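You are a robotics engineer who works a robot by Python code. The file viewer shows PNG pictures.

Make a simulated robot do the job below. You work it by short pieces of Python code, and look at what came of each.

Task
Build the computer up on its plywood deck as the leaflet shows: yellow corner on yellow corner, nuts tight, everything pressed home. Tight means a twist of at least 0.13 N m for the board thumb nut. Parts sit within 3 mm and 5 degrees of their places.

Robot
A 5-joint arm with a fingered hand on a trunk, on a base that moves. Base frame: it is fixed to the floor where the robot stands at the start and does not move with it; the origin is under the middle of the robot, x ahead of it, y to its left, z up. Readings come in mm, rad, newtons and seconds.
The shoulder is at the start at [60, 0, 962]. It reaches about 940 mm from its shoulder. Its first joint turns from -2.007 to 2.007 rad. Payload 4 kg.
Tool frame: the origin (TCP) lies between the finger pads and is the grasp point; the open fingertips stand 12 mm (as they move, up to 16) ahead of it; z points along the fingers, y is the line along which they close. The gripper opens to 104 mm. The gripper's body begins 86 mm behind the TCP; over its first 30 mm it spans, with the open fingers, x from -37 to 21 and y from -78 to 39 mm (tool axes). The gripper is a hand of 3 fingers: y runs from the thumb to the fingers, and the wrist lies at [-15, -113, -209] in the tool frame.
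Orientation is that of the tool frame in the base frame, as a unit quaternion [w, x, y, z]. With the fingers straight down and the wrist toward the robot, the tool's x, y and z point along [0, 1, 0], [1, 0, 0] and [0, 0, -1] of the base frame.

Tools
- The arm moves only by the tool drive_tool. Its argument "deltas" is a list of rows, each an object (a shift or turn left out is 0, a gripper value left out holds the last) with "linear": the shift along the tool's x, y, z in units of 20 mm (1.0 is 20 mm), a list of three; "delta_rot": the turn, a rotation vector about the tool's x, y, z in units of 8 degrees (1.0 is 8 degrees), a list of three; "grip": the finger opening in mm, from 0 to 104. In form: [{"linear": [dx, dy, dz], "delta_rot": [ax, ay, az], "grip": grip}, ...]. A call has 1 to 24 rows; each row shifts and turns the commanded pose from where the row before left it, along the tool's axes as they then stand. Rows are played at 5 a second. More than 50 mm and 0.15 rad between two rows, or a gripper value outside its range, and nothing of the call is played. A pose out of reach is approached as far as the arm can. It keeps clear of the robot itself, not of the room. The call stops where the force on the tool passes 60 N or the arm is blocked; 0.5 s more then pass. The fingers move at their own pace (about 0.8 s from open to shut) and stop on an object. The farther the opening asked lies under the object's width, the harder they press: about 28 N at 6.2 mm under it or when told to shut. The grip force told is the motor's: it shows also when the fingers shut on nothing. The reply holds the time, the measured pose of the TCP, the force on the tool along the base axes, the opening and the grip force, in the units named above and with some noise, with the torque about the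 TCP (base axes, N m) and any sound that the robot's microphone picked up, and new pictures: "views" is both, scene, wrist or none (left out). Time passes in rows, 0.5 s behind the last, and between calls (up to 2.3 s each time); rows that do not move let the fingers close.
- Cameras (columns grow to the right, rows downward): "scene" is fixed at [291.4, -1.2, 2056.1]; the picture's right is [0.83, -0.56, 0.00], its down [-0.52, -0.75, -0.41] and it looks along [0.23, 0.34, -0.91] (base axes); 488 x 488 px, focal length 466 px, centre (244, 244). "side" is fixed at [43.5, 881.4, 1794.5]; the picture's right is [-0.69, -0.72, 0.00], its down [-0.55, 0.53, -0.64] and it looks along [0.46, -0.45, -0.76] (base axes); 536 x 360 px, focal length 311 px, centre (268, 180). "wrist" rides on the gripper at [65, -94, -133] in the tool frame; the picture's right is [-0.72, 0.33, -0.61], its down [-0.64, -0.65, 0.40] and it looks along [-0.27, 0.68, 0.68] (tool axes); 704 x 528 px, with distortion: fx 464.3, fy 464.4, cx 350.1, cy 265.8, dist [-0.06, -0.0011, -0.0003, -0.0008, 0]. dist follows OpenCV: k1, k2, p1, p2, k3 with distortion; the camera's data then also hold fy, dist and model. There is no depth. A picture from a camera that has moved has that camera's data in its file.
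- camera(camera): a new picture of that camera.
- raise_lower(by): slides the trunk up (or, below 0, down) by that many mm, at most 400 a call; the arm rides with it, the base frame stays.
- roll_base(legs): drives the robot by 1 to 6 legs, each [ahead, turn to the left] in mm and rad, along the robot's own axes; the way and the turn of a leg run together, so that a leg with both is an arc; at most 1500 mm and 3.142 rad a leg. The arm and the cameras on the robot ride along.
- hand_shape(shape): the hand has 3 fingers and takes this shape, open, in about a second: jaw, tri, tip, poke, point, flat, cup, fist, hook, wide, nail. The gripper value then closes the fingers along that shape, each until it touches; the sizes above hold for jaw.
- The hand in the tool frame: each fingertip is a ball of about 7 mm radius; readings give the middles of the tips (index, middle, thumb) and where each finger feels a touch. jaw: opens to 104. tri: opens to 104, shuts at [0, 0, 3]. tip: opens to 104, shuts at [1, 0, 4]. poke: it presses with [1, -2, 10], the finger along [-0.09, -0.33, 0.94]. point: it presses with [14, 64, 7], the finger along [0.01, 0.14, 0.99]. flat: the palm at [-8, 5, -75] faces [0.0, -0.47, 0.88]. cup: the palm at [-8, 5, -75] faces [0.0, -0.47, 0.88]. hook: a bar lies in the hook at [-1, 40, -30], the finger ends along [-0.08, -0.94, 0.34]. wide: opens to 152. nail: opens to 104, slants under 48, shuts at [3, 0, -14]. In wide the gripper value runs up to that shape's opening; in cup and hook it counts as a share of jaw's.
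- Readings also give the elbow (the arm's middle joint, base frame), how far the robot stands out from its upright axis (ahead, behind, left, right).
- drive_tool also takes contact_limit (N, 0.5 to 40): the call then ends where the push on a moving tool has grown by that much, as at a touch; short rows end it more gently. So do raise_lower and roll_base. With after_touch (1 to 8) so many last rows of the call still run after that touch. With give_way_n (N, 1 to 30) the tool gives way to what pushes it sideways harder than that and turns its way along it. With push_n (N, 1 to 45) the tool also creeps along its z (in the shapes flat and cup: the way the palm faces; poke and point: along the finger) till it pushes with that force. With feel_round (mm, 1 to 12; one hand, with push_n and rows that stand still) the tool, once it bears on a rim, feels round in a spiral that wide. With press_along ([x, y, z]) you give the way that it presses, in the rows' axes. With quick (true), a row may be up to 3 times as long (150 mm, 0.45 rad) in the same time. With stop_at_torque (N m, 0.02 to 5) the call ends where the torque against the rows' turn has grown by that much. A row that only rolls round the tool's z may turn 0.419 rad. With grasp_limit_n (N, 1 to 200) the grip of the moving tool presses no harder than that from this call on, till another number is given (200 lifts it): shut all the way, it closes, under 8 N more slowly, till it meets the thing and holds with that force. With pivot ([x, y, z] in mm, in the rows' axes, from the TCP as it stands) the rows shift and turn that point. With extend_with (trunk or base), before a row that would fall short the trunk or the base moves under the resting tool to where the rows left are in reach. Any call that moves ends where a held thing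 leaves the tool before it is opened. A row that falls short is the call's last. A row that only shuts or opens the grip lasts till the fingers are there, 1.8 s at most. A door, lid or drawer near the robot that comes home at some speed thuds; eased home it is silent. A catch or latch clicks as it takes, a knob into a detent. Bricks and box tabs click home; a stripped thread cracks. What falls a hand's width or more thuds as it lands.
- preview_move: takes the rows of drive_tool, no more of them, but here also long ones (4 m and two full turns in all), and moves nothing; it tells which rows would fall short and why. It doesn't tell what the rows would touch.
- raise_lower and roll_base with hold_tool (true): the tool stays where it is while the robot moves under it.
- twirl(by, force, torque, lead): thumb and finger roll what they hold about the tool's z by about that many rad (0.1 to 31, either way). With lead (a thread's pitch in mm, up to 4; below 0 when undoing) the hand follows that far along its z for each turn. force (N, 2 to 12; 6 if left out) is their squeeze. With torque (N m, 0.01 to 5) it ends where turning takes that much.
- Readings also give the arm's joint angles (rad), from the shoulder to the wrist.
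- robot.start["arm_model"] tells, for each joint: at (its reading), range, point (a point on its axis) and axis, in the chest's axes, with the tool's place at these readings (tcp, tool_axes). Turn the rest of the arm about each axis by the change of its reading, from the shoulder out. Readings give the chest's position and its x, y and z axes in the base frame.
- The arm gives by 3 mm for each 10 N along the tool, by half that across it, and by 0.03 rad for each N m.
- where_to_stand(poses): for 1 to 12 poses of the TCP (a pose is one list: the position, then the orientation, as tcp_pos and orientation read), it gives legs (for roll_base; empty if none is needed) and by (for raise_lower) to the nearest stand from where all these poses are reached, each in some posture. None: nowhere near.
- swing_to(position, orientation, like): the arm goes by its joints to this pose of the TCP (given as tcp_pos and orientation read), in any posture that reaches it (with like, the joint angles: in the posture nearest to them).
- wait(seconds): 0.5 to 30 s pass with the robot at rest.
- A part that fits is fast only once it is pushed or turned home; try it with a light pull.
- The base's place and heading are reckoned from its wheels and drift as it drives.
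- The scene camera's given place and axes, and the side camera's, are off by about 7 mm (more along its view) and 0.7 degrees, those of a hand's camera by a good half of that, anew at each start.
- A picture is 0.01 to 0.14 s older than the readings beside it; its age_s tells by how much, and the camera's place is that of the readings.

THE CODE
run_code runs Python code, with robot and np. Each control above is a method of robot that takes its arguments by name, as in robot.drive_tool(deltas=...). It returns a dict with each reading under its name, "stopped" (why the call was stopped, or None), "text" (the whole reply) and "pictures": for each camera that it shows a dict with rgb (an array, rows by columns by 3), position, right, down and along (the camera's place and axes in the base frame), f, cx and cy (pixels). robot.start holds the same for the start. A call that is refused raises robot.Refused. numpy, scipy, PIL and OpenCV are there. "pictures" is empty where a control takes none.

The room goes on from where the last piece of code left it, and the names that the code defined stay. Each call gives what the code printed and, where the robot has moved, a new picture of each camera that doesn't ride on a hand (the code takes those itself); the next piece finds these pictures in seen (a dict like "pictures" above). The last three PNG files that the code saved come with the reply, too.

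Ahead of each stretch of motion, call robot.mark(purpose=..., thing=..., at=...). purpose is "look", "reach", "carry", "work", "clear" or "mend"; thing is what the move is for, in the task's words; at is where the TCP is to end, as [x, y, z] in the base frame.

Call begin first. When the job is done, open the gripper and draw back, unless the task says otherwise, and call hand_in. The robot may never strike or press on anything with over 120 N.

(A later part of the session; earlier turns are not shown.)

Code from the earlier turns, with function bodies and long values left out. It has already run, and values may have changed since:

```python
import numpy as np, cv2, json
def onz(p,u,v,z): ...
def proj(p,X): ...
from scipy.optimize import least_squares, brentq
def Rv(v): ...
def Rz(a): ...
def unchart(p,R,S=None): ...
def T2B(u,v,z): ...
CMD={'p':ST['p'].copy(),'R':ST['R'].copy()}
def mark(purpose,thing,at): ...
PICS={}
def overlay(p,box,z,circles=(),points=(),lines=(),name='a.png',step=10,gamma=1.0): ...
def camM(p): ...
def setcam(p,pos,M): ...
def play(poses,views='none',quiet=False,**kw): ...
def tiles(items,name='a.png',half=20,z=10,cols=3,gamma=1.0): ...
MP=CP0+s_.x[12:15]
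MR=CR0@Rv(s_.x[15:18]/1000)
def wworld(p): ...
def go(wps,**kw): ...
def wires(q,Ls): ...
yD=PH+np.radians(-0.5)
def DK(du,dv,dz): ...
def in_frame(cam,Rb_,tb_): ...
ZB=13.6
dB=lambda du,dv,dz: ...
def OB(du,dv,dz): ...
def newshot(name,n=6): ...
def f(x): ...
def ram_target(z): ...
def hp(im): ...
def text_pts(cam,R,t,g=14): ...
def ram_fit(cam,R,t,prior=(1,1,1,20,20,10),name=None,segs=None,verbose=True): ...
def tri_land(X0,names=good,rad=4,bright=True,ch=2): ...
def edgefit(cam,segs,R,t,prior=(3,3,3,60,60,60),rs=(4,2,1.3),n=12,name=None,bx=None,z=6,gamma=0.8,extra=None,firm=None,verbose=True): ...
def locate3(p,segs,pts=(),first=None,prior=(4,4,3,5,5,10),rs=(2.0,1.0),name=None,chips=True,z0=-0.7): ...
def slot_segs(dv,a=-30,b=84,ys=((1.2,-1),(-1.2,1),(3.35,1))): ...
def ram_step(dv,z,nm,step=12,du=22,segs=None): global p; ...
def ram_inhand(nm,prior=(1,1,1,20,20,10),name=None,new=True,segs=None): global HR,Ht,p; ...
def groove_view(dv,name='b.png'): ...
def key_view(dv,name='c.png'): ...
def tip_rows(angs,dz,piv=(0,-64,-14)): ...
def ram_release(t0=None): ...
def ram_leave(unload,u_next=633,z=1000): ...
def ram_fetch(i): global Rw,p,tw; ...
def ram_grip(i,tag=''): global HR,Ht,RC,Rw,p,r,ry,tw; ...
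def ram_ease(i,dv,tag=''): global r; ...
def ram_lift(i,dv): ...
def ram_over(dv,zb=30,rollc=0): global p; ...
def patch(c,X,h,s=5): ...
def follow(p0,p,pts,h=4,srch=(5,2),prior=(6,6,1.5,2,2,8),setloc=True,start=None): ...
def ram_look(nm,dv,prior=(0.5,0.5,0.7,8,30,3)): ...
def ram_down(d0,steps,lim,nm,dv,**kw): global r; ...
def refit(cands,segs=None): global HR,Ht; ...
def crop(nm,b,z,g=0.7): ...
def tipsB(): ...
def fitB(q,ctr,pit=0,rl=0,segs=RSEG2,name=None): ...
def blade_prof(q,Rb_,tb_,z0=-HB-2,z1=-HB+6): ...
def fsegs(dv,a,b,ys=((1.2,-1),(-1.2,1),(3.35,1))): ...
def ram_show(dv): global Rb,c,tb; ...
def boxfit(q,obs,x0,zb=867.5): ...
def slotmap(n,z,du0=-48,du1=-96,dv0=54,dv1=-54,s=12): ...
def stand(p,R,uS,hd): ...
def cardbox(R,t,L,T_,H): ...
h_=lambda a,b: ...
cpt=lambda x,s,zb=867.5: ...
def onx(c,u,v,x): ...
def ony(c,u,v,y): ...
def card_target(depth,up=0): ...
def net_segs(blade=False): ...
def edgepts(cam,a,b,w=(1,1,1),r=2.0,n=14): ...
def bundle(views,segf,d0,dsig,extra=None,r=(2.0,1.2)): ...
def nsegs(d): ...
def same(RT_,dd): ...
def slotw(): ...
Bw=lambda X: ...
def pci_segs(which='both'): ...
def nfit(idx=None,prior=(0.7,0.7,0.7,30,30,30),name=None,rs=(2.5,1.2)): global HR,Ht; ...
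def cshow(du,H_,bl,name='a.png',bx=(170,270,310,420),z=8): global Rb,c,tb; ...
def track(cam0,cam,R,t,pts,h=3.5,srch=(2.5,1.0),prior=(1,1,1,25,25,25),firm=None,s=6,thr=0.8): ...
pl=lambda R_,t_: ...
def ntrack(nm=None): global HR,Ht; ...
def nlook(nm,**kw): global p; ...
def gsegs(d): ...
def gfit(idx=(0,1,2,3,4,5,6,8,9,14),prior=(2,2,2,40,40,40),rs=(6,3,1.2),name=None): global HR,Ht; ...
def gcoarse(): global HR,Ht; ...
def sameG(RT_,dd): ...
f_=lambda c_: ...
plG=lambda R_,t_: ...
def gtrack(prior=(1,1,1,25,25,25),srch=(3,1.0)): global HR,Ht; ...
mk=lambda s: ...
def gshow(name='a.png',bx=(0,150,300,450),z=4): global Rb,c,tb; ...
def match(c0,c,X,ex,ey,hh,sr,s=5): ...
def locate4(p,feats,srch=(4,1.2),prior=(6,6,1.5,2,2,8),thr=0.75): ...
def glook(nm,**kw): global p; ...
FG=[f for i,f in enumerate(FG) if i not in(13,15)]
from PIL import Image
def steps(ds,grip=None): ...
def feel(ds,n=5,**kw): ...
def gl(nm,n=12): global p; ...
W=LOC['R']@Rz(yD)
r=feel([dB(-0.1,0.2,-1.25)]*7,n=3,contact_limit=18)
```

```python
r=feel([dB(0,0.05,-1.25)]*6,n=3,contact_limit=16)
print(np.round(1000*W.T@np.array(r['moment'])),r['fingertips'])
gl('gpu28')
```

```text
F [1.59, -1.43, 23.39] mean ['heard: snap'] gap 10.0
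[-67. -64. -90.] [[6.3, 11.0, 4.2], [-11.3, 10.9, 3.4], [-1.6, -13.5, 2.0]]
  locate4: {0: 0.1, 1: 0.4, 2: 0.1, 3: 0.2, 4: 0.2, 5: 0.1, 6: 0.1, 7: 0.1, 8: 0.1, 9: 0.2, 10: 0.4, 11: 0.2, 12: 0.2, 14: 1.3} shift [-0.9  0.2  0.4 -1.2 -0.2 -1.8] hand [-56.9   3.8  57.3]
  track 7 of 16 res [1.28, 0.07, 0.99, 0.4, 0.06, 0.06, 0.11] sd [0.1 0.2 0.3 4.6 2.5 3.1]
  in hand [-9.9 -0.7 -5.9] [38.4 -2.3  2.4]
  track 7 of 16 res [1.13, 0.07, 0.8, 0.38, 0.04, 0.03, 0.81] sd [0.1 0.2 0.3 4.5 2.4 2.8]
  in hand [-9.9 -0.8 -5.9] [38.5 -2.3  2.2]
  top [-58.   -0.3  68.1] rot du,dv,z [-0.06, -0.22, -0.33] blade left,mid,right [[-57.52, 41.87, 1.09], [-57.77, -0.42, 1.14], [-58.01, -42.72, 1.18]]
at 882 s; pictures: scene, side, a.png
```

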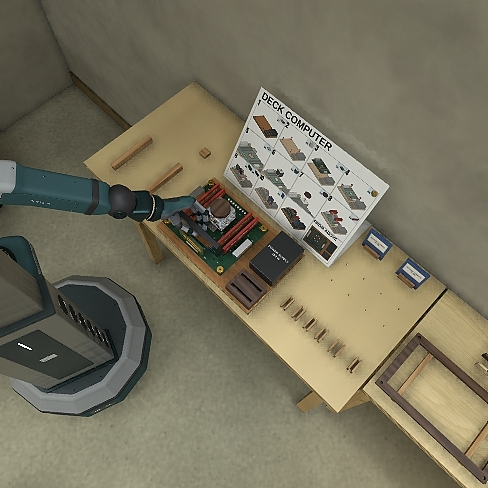

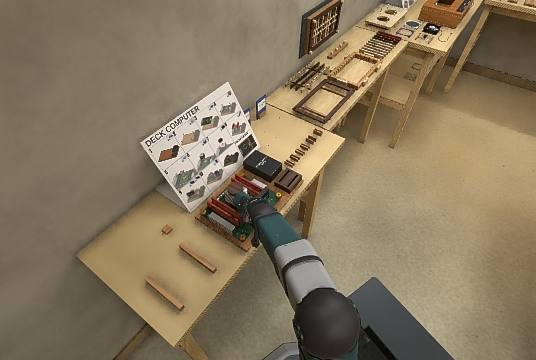

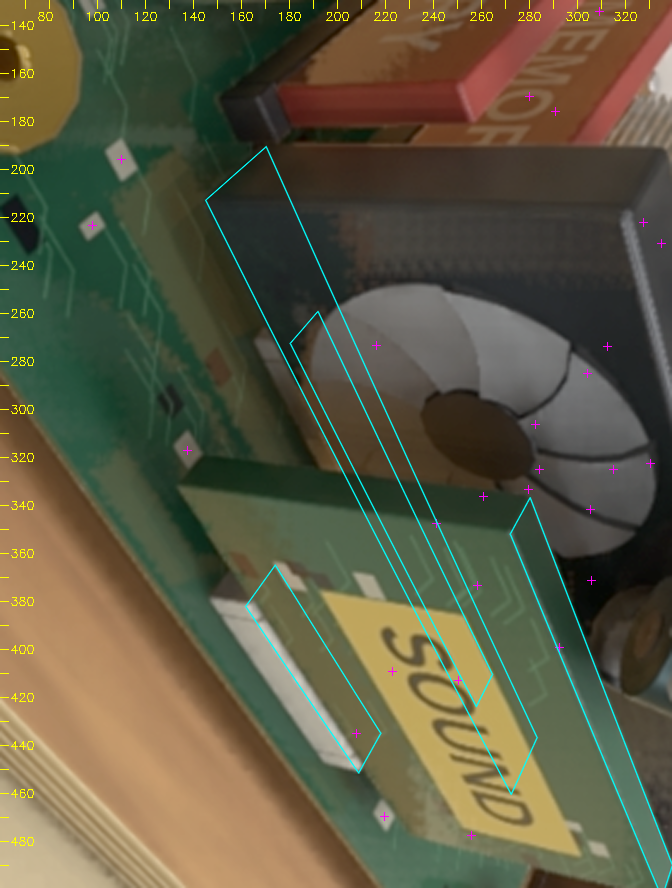

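```python
mark('clear','graphics card',CMD['p']+[0,0,110])
al,q7,_,_=unchart(CMD['p'],CMD['R']);p1=CMD['p']+dB(0.8,-2,13)
play([(CMD['p']+dB(0.4,-1,7),CMD['R'],None),(p1,CMD['R'],None),(p1,CMD['R'],20),(p1,CMD['R'],22)],quiet=True)
go([(p1+[0,0,30],al,q7),(p1+dB(2,-4,85),al,q7)],step=40,grip=23)
p=newshot('d0',10);locate4(p,FG)
Image.fromarray(cv2.resize(p['rgb'],None,fx=2,fy=2,interpolation=cv2.INTER_LANCZOS4)).save('b.png')
```

```text
time_s=885.1 | stopped=None | force=[0.0, -0.5, -0.4] | moment=[-0.01, 0.03, 0.0] | finger_gap=22.5 | grip_force=0.1 | tcpT [ 605.   362.4 1038.7]
   off cmd [ 1.8  1.5 -3. ] [-0.006, -0.005, 0.006]
  locate4: {0: 0.4, 1: 0.5, 2: 0.1, 3: 0.9, 4: 0.2, 5: 0.1, 6: 0.1, 7: 0.3, 8: 0.2, 9: 0.5, 15: 1.5} shift [ 0.4  0.7  0.1 -4.5  1.  -2.6] hand [-54.4   0.7 142.8]
at 885 s; pictures: scene, side, b.png
```

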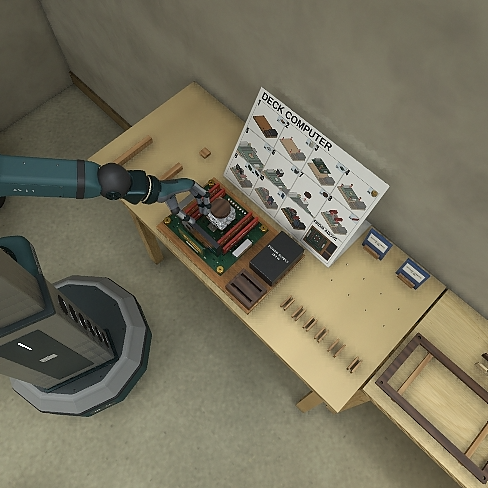

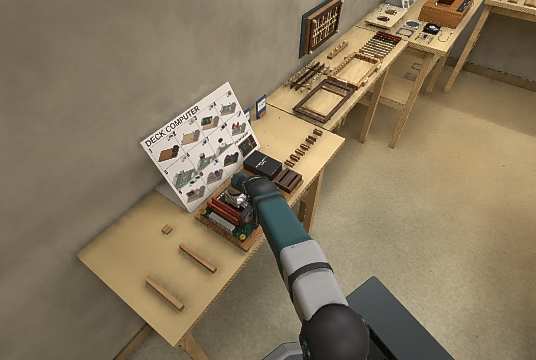

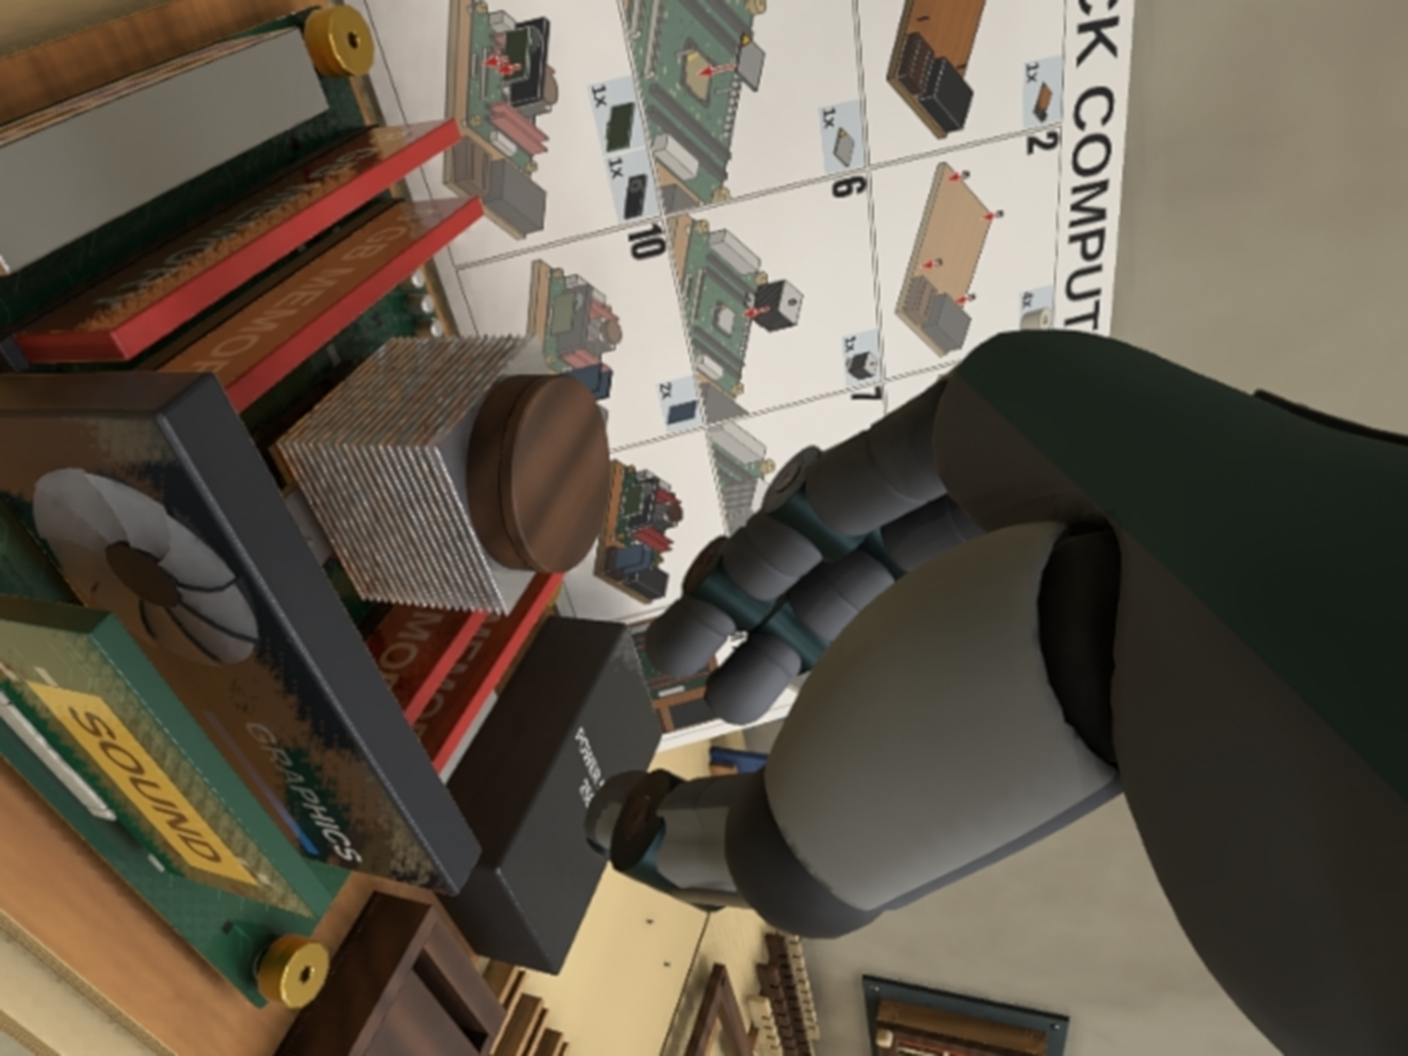

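```python
def views_of(X,maxd=520,cosm=0.72):
    out=[]
    for k,q in PICS.items():
        try: w=wworld(q)
        except Exception: continue
        d=X-w['position'];n=np.linalg.norm(d)
        if n>maxd or d@w['along']<cosm*n: continue
        uv=proj(w,X)
        if not(25<uv[0]<680 and 25<uv[1]<505): continue
        if uv[0]>300+max(0,(uv[1]-440))*1.2 and uv[1]>160: continue
        out.append((k,n,uv,w))
    return out
Xc=Bw((-73,-189,20))
V=views_of(Xc,420);print([(k,int(n)) for k,n,uv,w in V])
Xd=T2B(912,-20,920)
V2=views_of(Xd,600);print([(k,int(n)) for k,n,uv,w in V2])
def sheet(V,ks,name,half=80,z=3,cols=3):
    D={k:(uv) for k,n,uv,w in V};out=[]
    for k in ks:
        u,v=D[k];x0=int(np.clip(u-half,0,704-2*half));y0=int(np.clip(v-half,0,528-2*half))
        im=overlay(PICS[k],(x0,y0,x0+2*half,y0+2*half),z,name=None,step=10,gamma=0.7);cv2.putText(im,k,(200,50),0,0.7,(0,255,255),2);out.append(im)
    while len(out)%cols: out.append(out[0]*0)
    Image.fromarray(np.vstack([np.hstack(out[i:i+cols]) for i in range(0,len(out),cols)])).save(name)
Vs=sorted(V,key=lambda x:x[1])
sheet(V,[k for k,*_ in Vs[::max(1,len(Vs)//9)]][:9],'a.png')
```

```text
[('net5', 397), ('gpu0', 389), ('gpu1', 379), ('gpu2', 384), ('gpu6', 399), ('gpu8', 381)]
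[('nFRm', 556), ('n2a', 217), ('n2b', 185), ('n2b2', 185), ('n3a', 205), ('co1', 468), ('r1b', 427), ('r1c', 427), ('r1d', 429), ('r1e', 429), ('r2a', 425), ('r2b', 412), ('r2x', 423), ('r2bx', 419), ('r2cx', 419), ('r2dx', 423), ('r3a', 413), ('r3b', 398), ('r3c', 397), ('r3d', 401), ('r4a', 403), ('r4b', 391), ('r4c', 390), ('r4d', 394), ('r4f', 411), ('gpu6', 461)]
at 885 s; pictures: a.png
```

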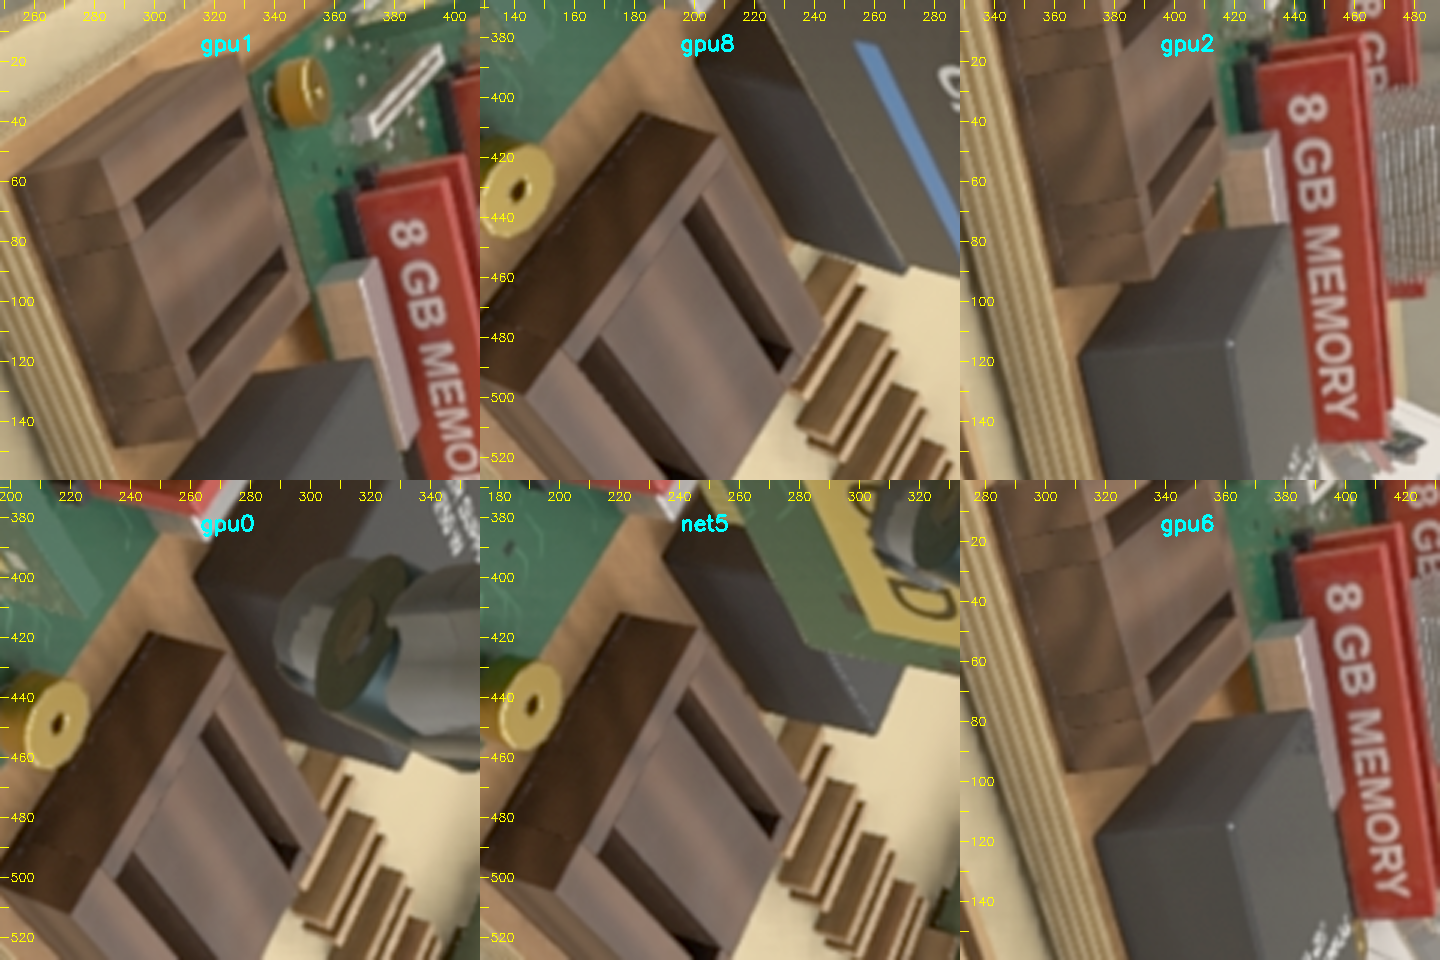

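```python
Image.fromarray(np.vstack([np.hstack([PICS[k]['rgb'] for k in ks]) for ks in(('n2a','n3a'),('r4f','co1'))])).save('a.png')
Image.fromarray(np.vstack([np.hstack([PICS[k]['rgb'] for k in ks]) for ks in(('sFRa','r1a'),('leaf1','leaf2'))])).save('b.png')
```

```text
at 885 s; pictures: a.png, b.png
```

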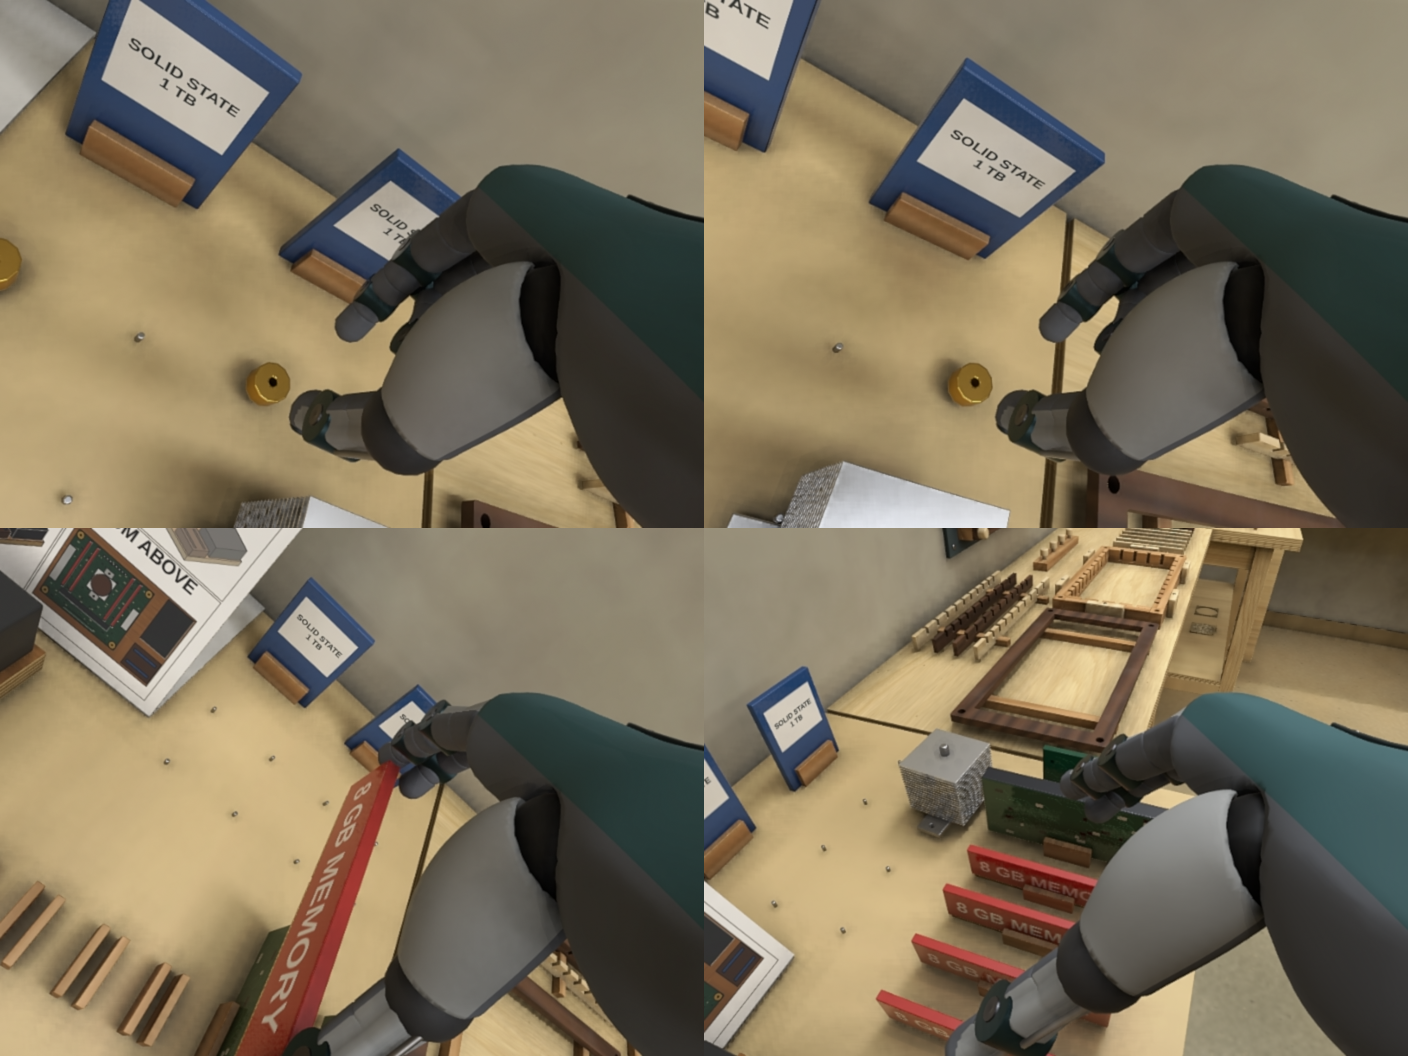

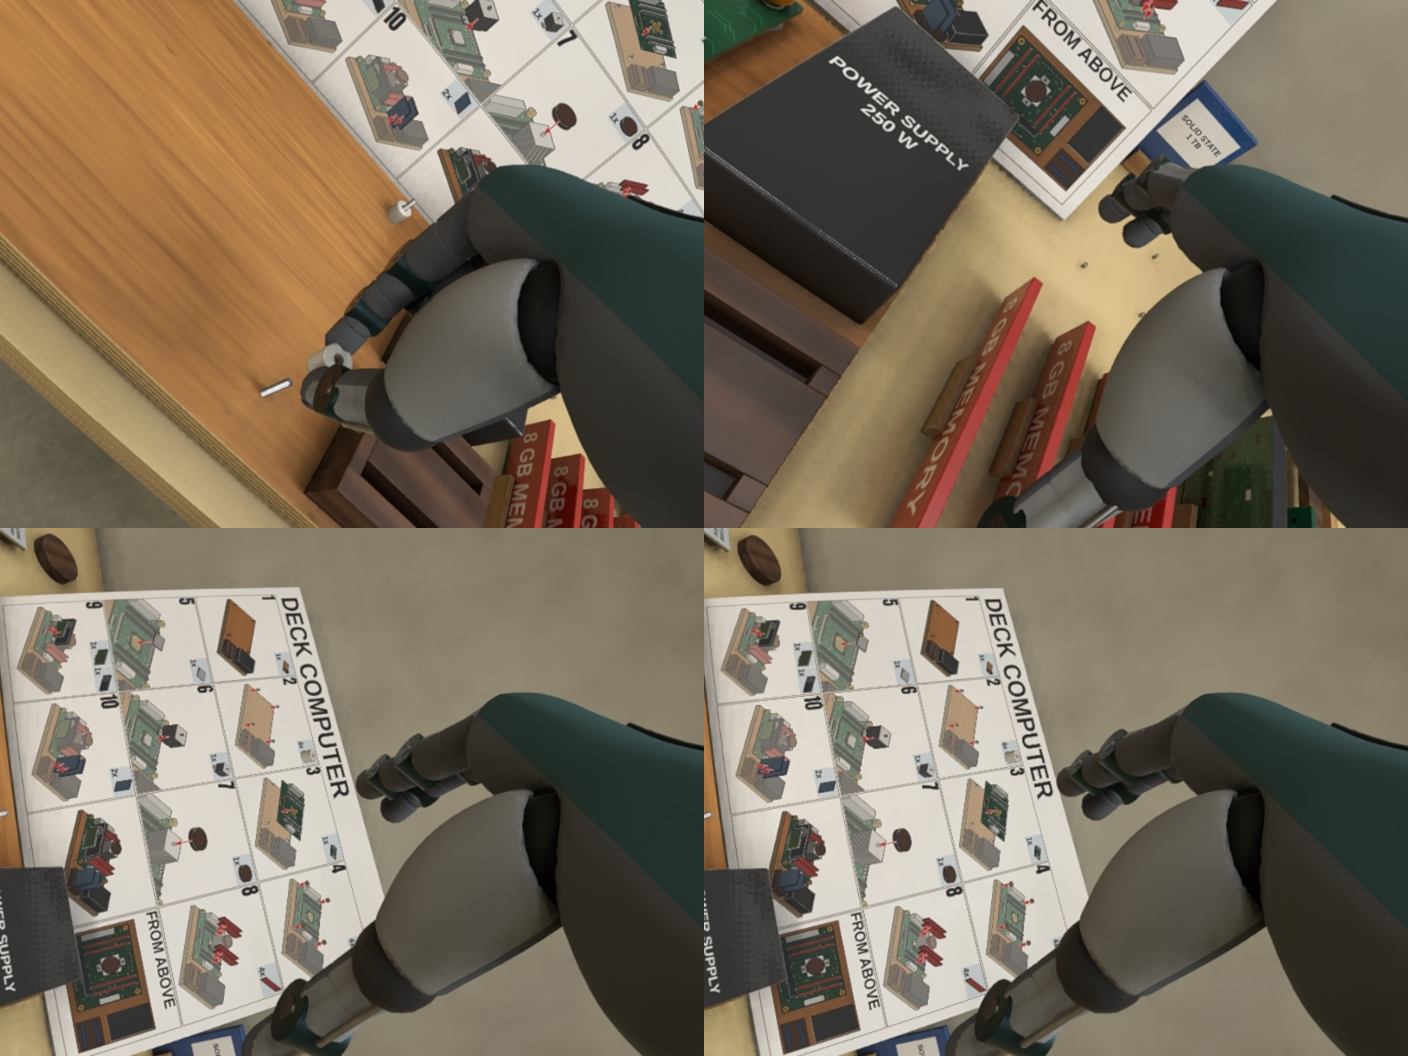

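```python
a=overlay(PICS['sFRa'],(330,30,500,200),4,name=None,gamma=0.8)
b=overlay(PICS['leaf1'],(20,160,190,330),4,name=None,gamma=0.7)
c1=overlay(PICS['leaf1'],(20,270,190,440),4,name=None,gamma=0.6)
d=overlay(PICS['r1a'],(160,0,330,170),4,name=None,gamma=0.6)
Image.fromarray(np.vstack([np.hstack([a,np.rot90(b)]),np.hstack([np.rot90(c1),d])])).save('a.png')
# best views of the finished picture
Xf=onz(wworld(PICS['leaf1']),95,362,920);print(Xf)
```

```text
[742.1 366.8 920. ]
at 885 s; pictures: a.png
```

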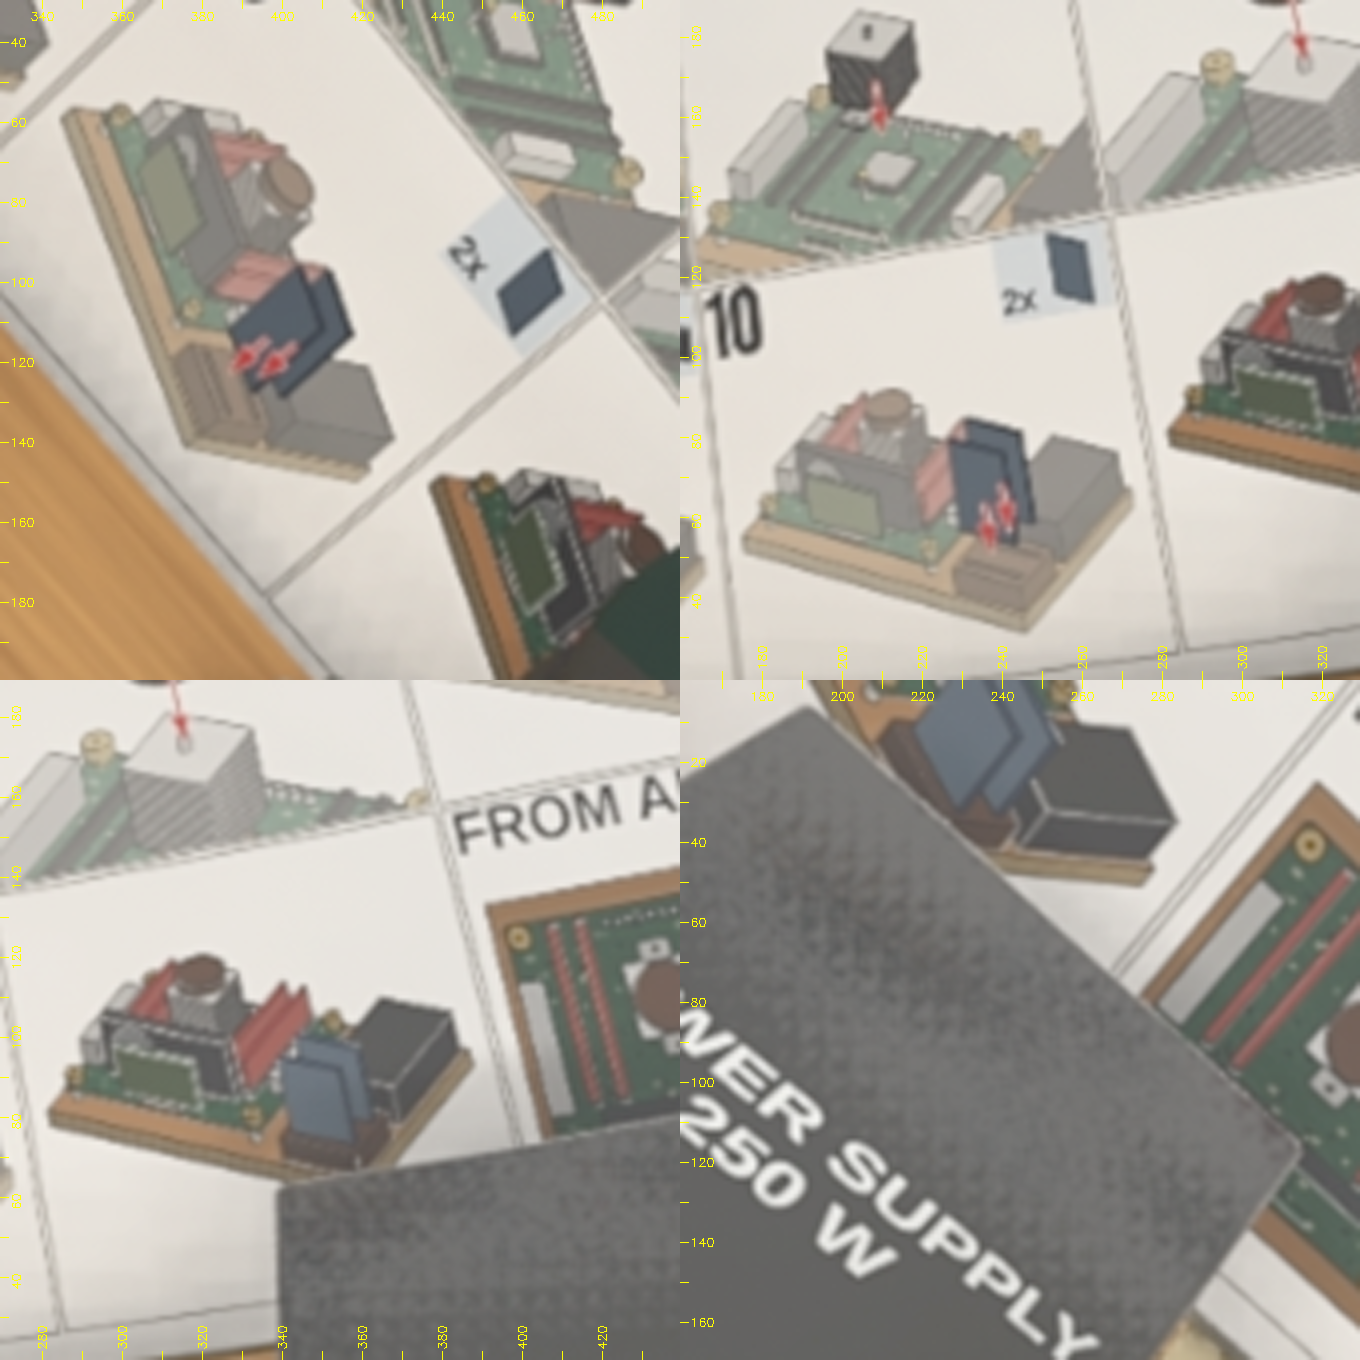

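```python
def bcam_of(k):
    q=PICS[k]
    return dict(q['bcam'],rgb=q['rgb']) if 'bcam' in q else dict(in_frame(wworld(q),Rz(yD),DK(0,0,ZB)),rgb=q['rgb'])
def camx(c0,x):
    ph0=c0['position']-camM(c0)@MR.T@MP
    return dict(setcam(c0,ph0+x[:3]+Rv(x[3:]/1000)@(c0['position']-ph0),Rv(x[3:]/1000)@camM(c0)),rgb=c0['rgb'])
# cage: u0,u1,v0,v1,zt, uF,uB,w,vc,l
def cg(d):
    u0,u1,v0,v1,zt,uF,uB,w_,vc,l=d
    P={'tFL':(u0,v1,zt),'tFR':(u0,v0,zt),'tBL':(u1,v1,zt),'tBR':(u1,v0,zt),'bFL':(u0,v1,-ZB),'bFR':(u0,v0,-ZB),'bBL':(u1,v1,-ZB),'bBR':(u1,v0,-ZB)}
    for n,u in(('f',uF),('b',uB)):
        P.update({n+'LB':(u+w_,vc+l,zt),n+'LF':(u-w_,vc+l,zt),n+'RB':(u+w_,vc-l,zt),n+'RF':(u-w_,vc-l,zt)})
    return {k:np.array(v,float) for k,v in P.items()}
OBS={'gpu8':dict(tBL=(207.7,412.7),tFL=(144,498.3),tBR=(243,476),bBL=(182.7,405),bLB=(200.3,432.7),bLF=(196,438.7),bRB=(233,487),bRF=(228,493.3),fLB=(167,479),fLF=(161,488)),
 'gpu1':dict(tFR=(282,52.3),tBR=(315.3,145.7),tBL=(351.3,99.7),bFR=(254.3,57),bBR=(287.3,148.3),fRF=(293.7,68),fRB=(296.7,75.7),fLF=(329.7,37),fLB=(331.3,44),bRF=(311,118),bRB=(313.3,124.3),bLF=(343,83),bLB=(344.7,89.7))}
cams={k:bcam_of(k) for k in OBS};pri={'gpu8':(0.4,0.4,0.4,1,1,2),'gpu1':(8,8,1,3,3,15)}
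d0_=np.array([-110,-36,-235,-143,15,-92,-54,4,-189,36.])
def f(x):
    P=cg(x[:10]);o=[]
    for i,k in enumerate(OBS):
        y=x[10+6*i:16+6*i];c_=camx(cams[k],y);o+=[(proj(c_,P[n])-uv)/0.5 for n,uv in OBS[k].items()]+[y/np.array(pri[k])]
    return np.hstack(o)
so=least_squares(f,np.r_[d0_,np.zeros(12)],loss='soft_l1');dC=so.x[:10];print(np.round(so.x,2).tolist(),so.fun.std())
def cagew(d=None):
    P=cg(dC if d is None else d);g=lambda s:np.array([P[n] for n in s.split()])
    return [g('tFL tFR tBR tBL tFL'),g('fLB fLF fRF fRB fLB'),g('bLB bLF bRF bRB bLB'),g('bFL bFR bBR bBL bFL')]
its=[]
for k in ['gpu8','net5','gpu0','gpu9','d0','gpu1']:
    c_=bcam_of(k) if k!='gpu1' else camx(cams[k],so.x[16:22]);its.append((PICS[k],proj(c_,np.array([-73,-189,15.])),wires(c_,cagew()),[]))
tiles(its,'a.png',half=75,z=3,gamma=0.7)
```

```text
[-106.39, -37.2, -233.64, -147.66, 10.73, -90.78, -52.9, 2.88, -190.97, 36.06, -0.01, 0.01, -0.03, 0.05, -0.12, 0.68, 3.41, -6.67, -0.01, 1.57, -1.55, 14.48] 1.0934359857079063
at 885 s; pictures: a.png
```

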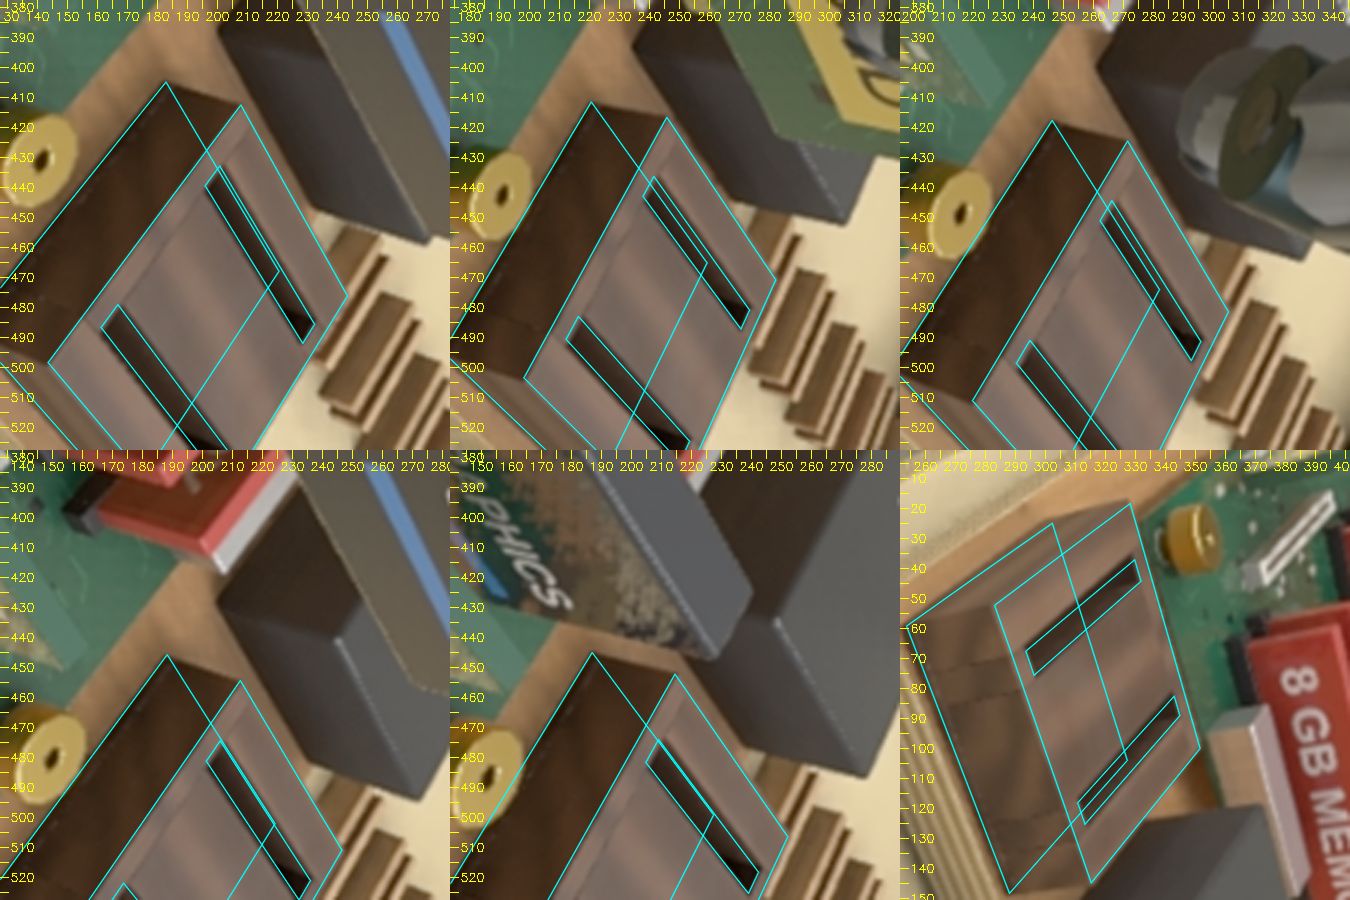

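```python
overlay(PICS['n3a'],(150,45,420,275),5,step=10,gamma=0.8,name='a.png')
overlay(PICS['n2a'],(50,0,320,230),5,step=10,gamma=0.8,name='b.png')
overlay(PICS['r4f'],(235,35,455,255),5,step=10,gamma=0.8,name='c.png')
```

```text
at 885 s; pictures: a.png, b.png, c.png
```

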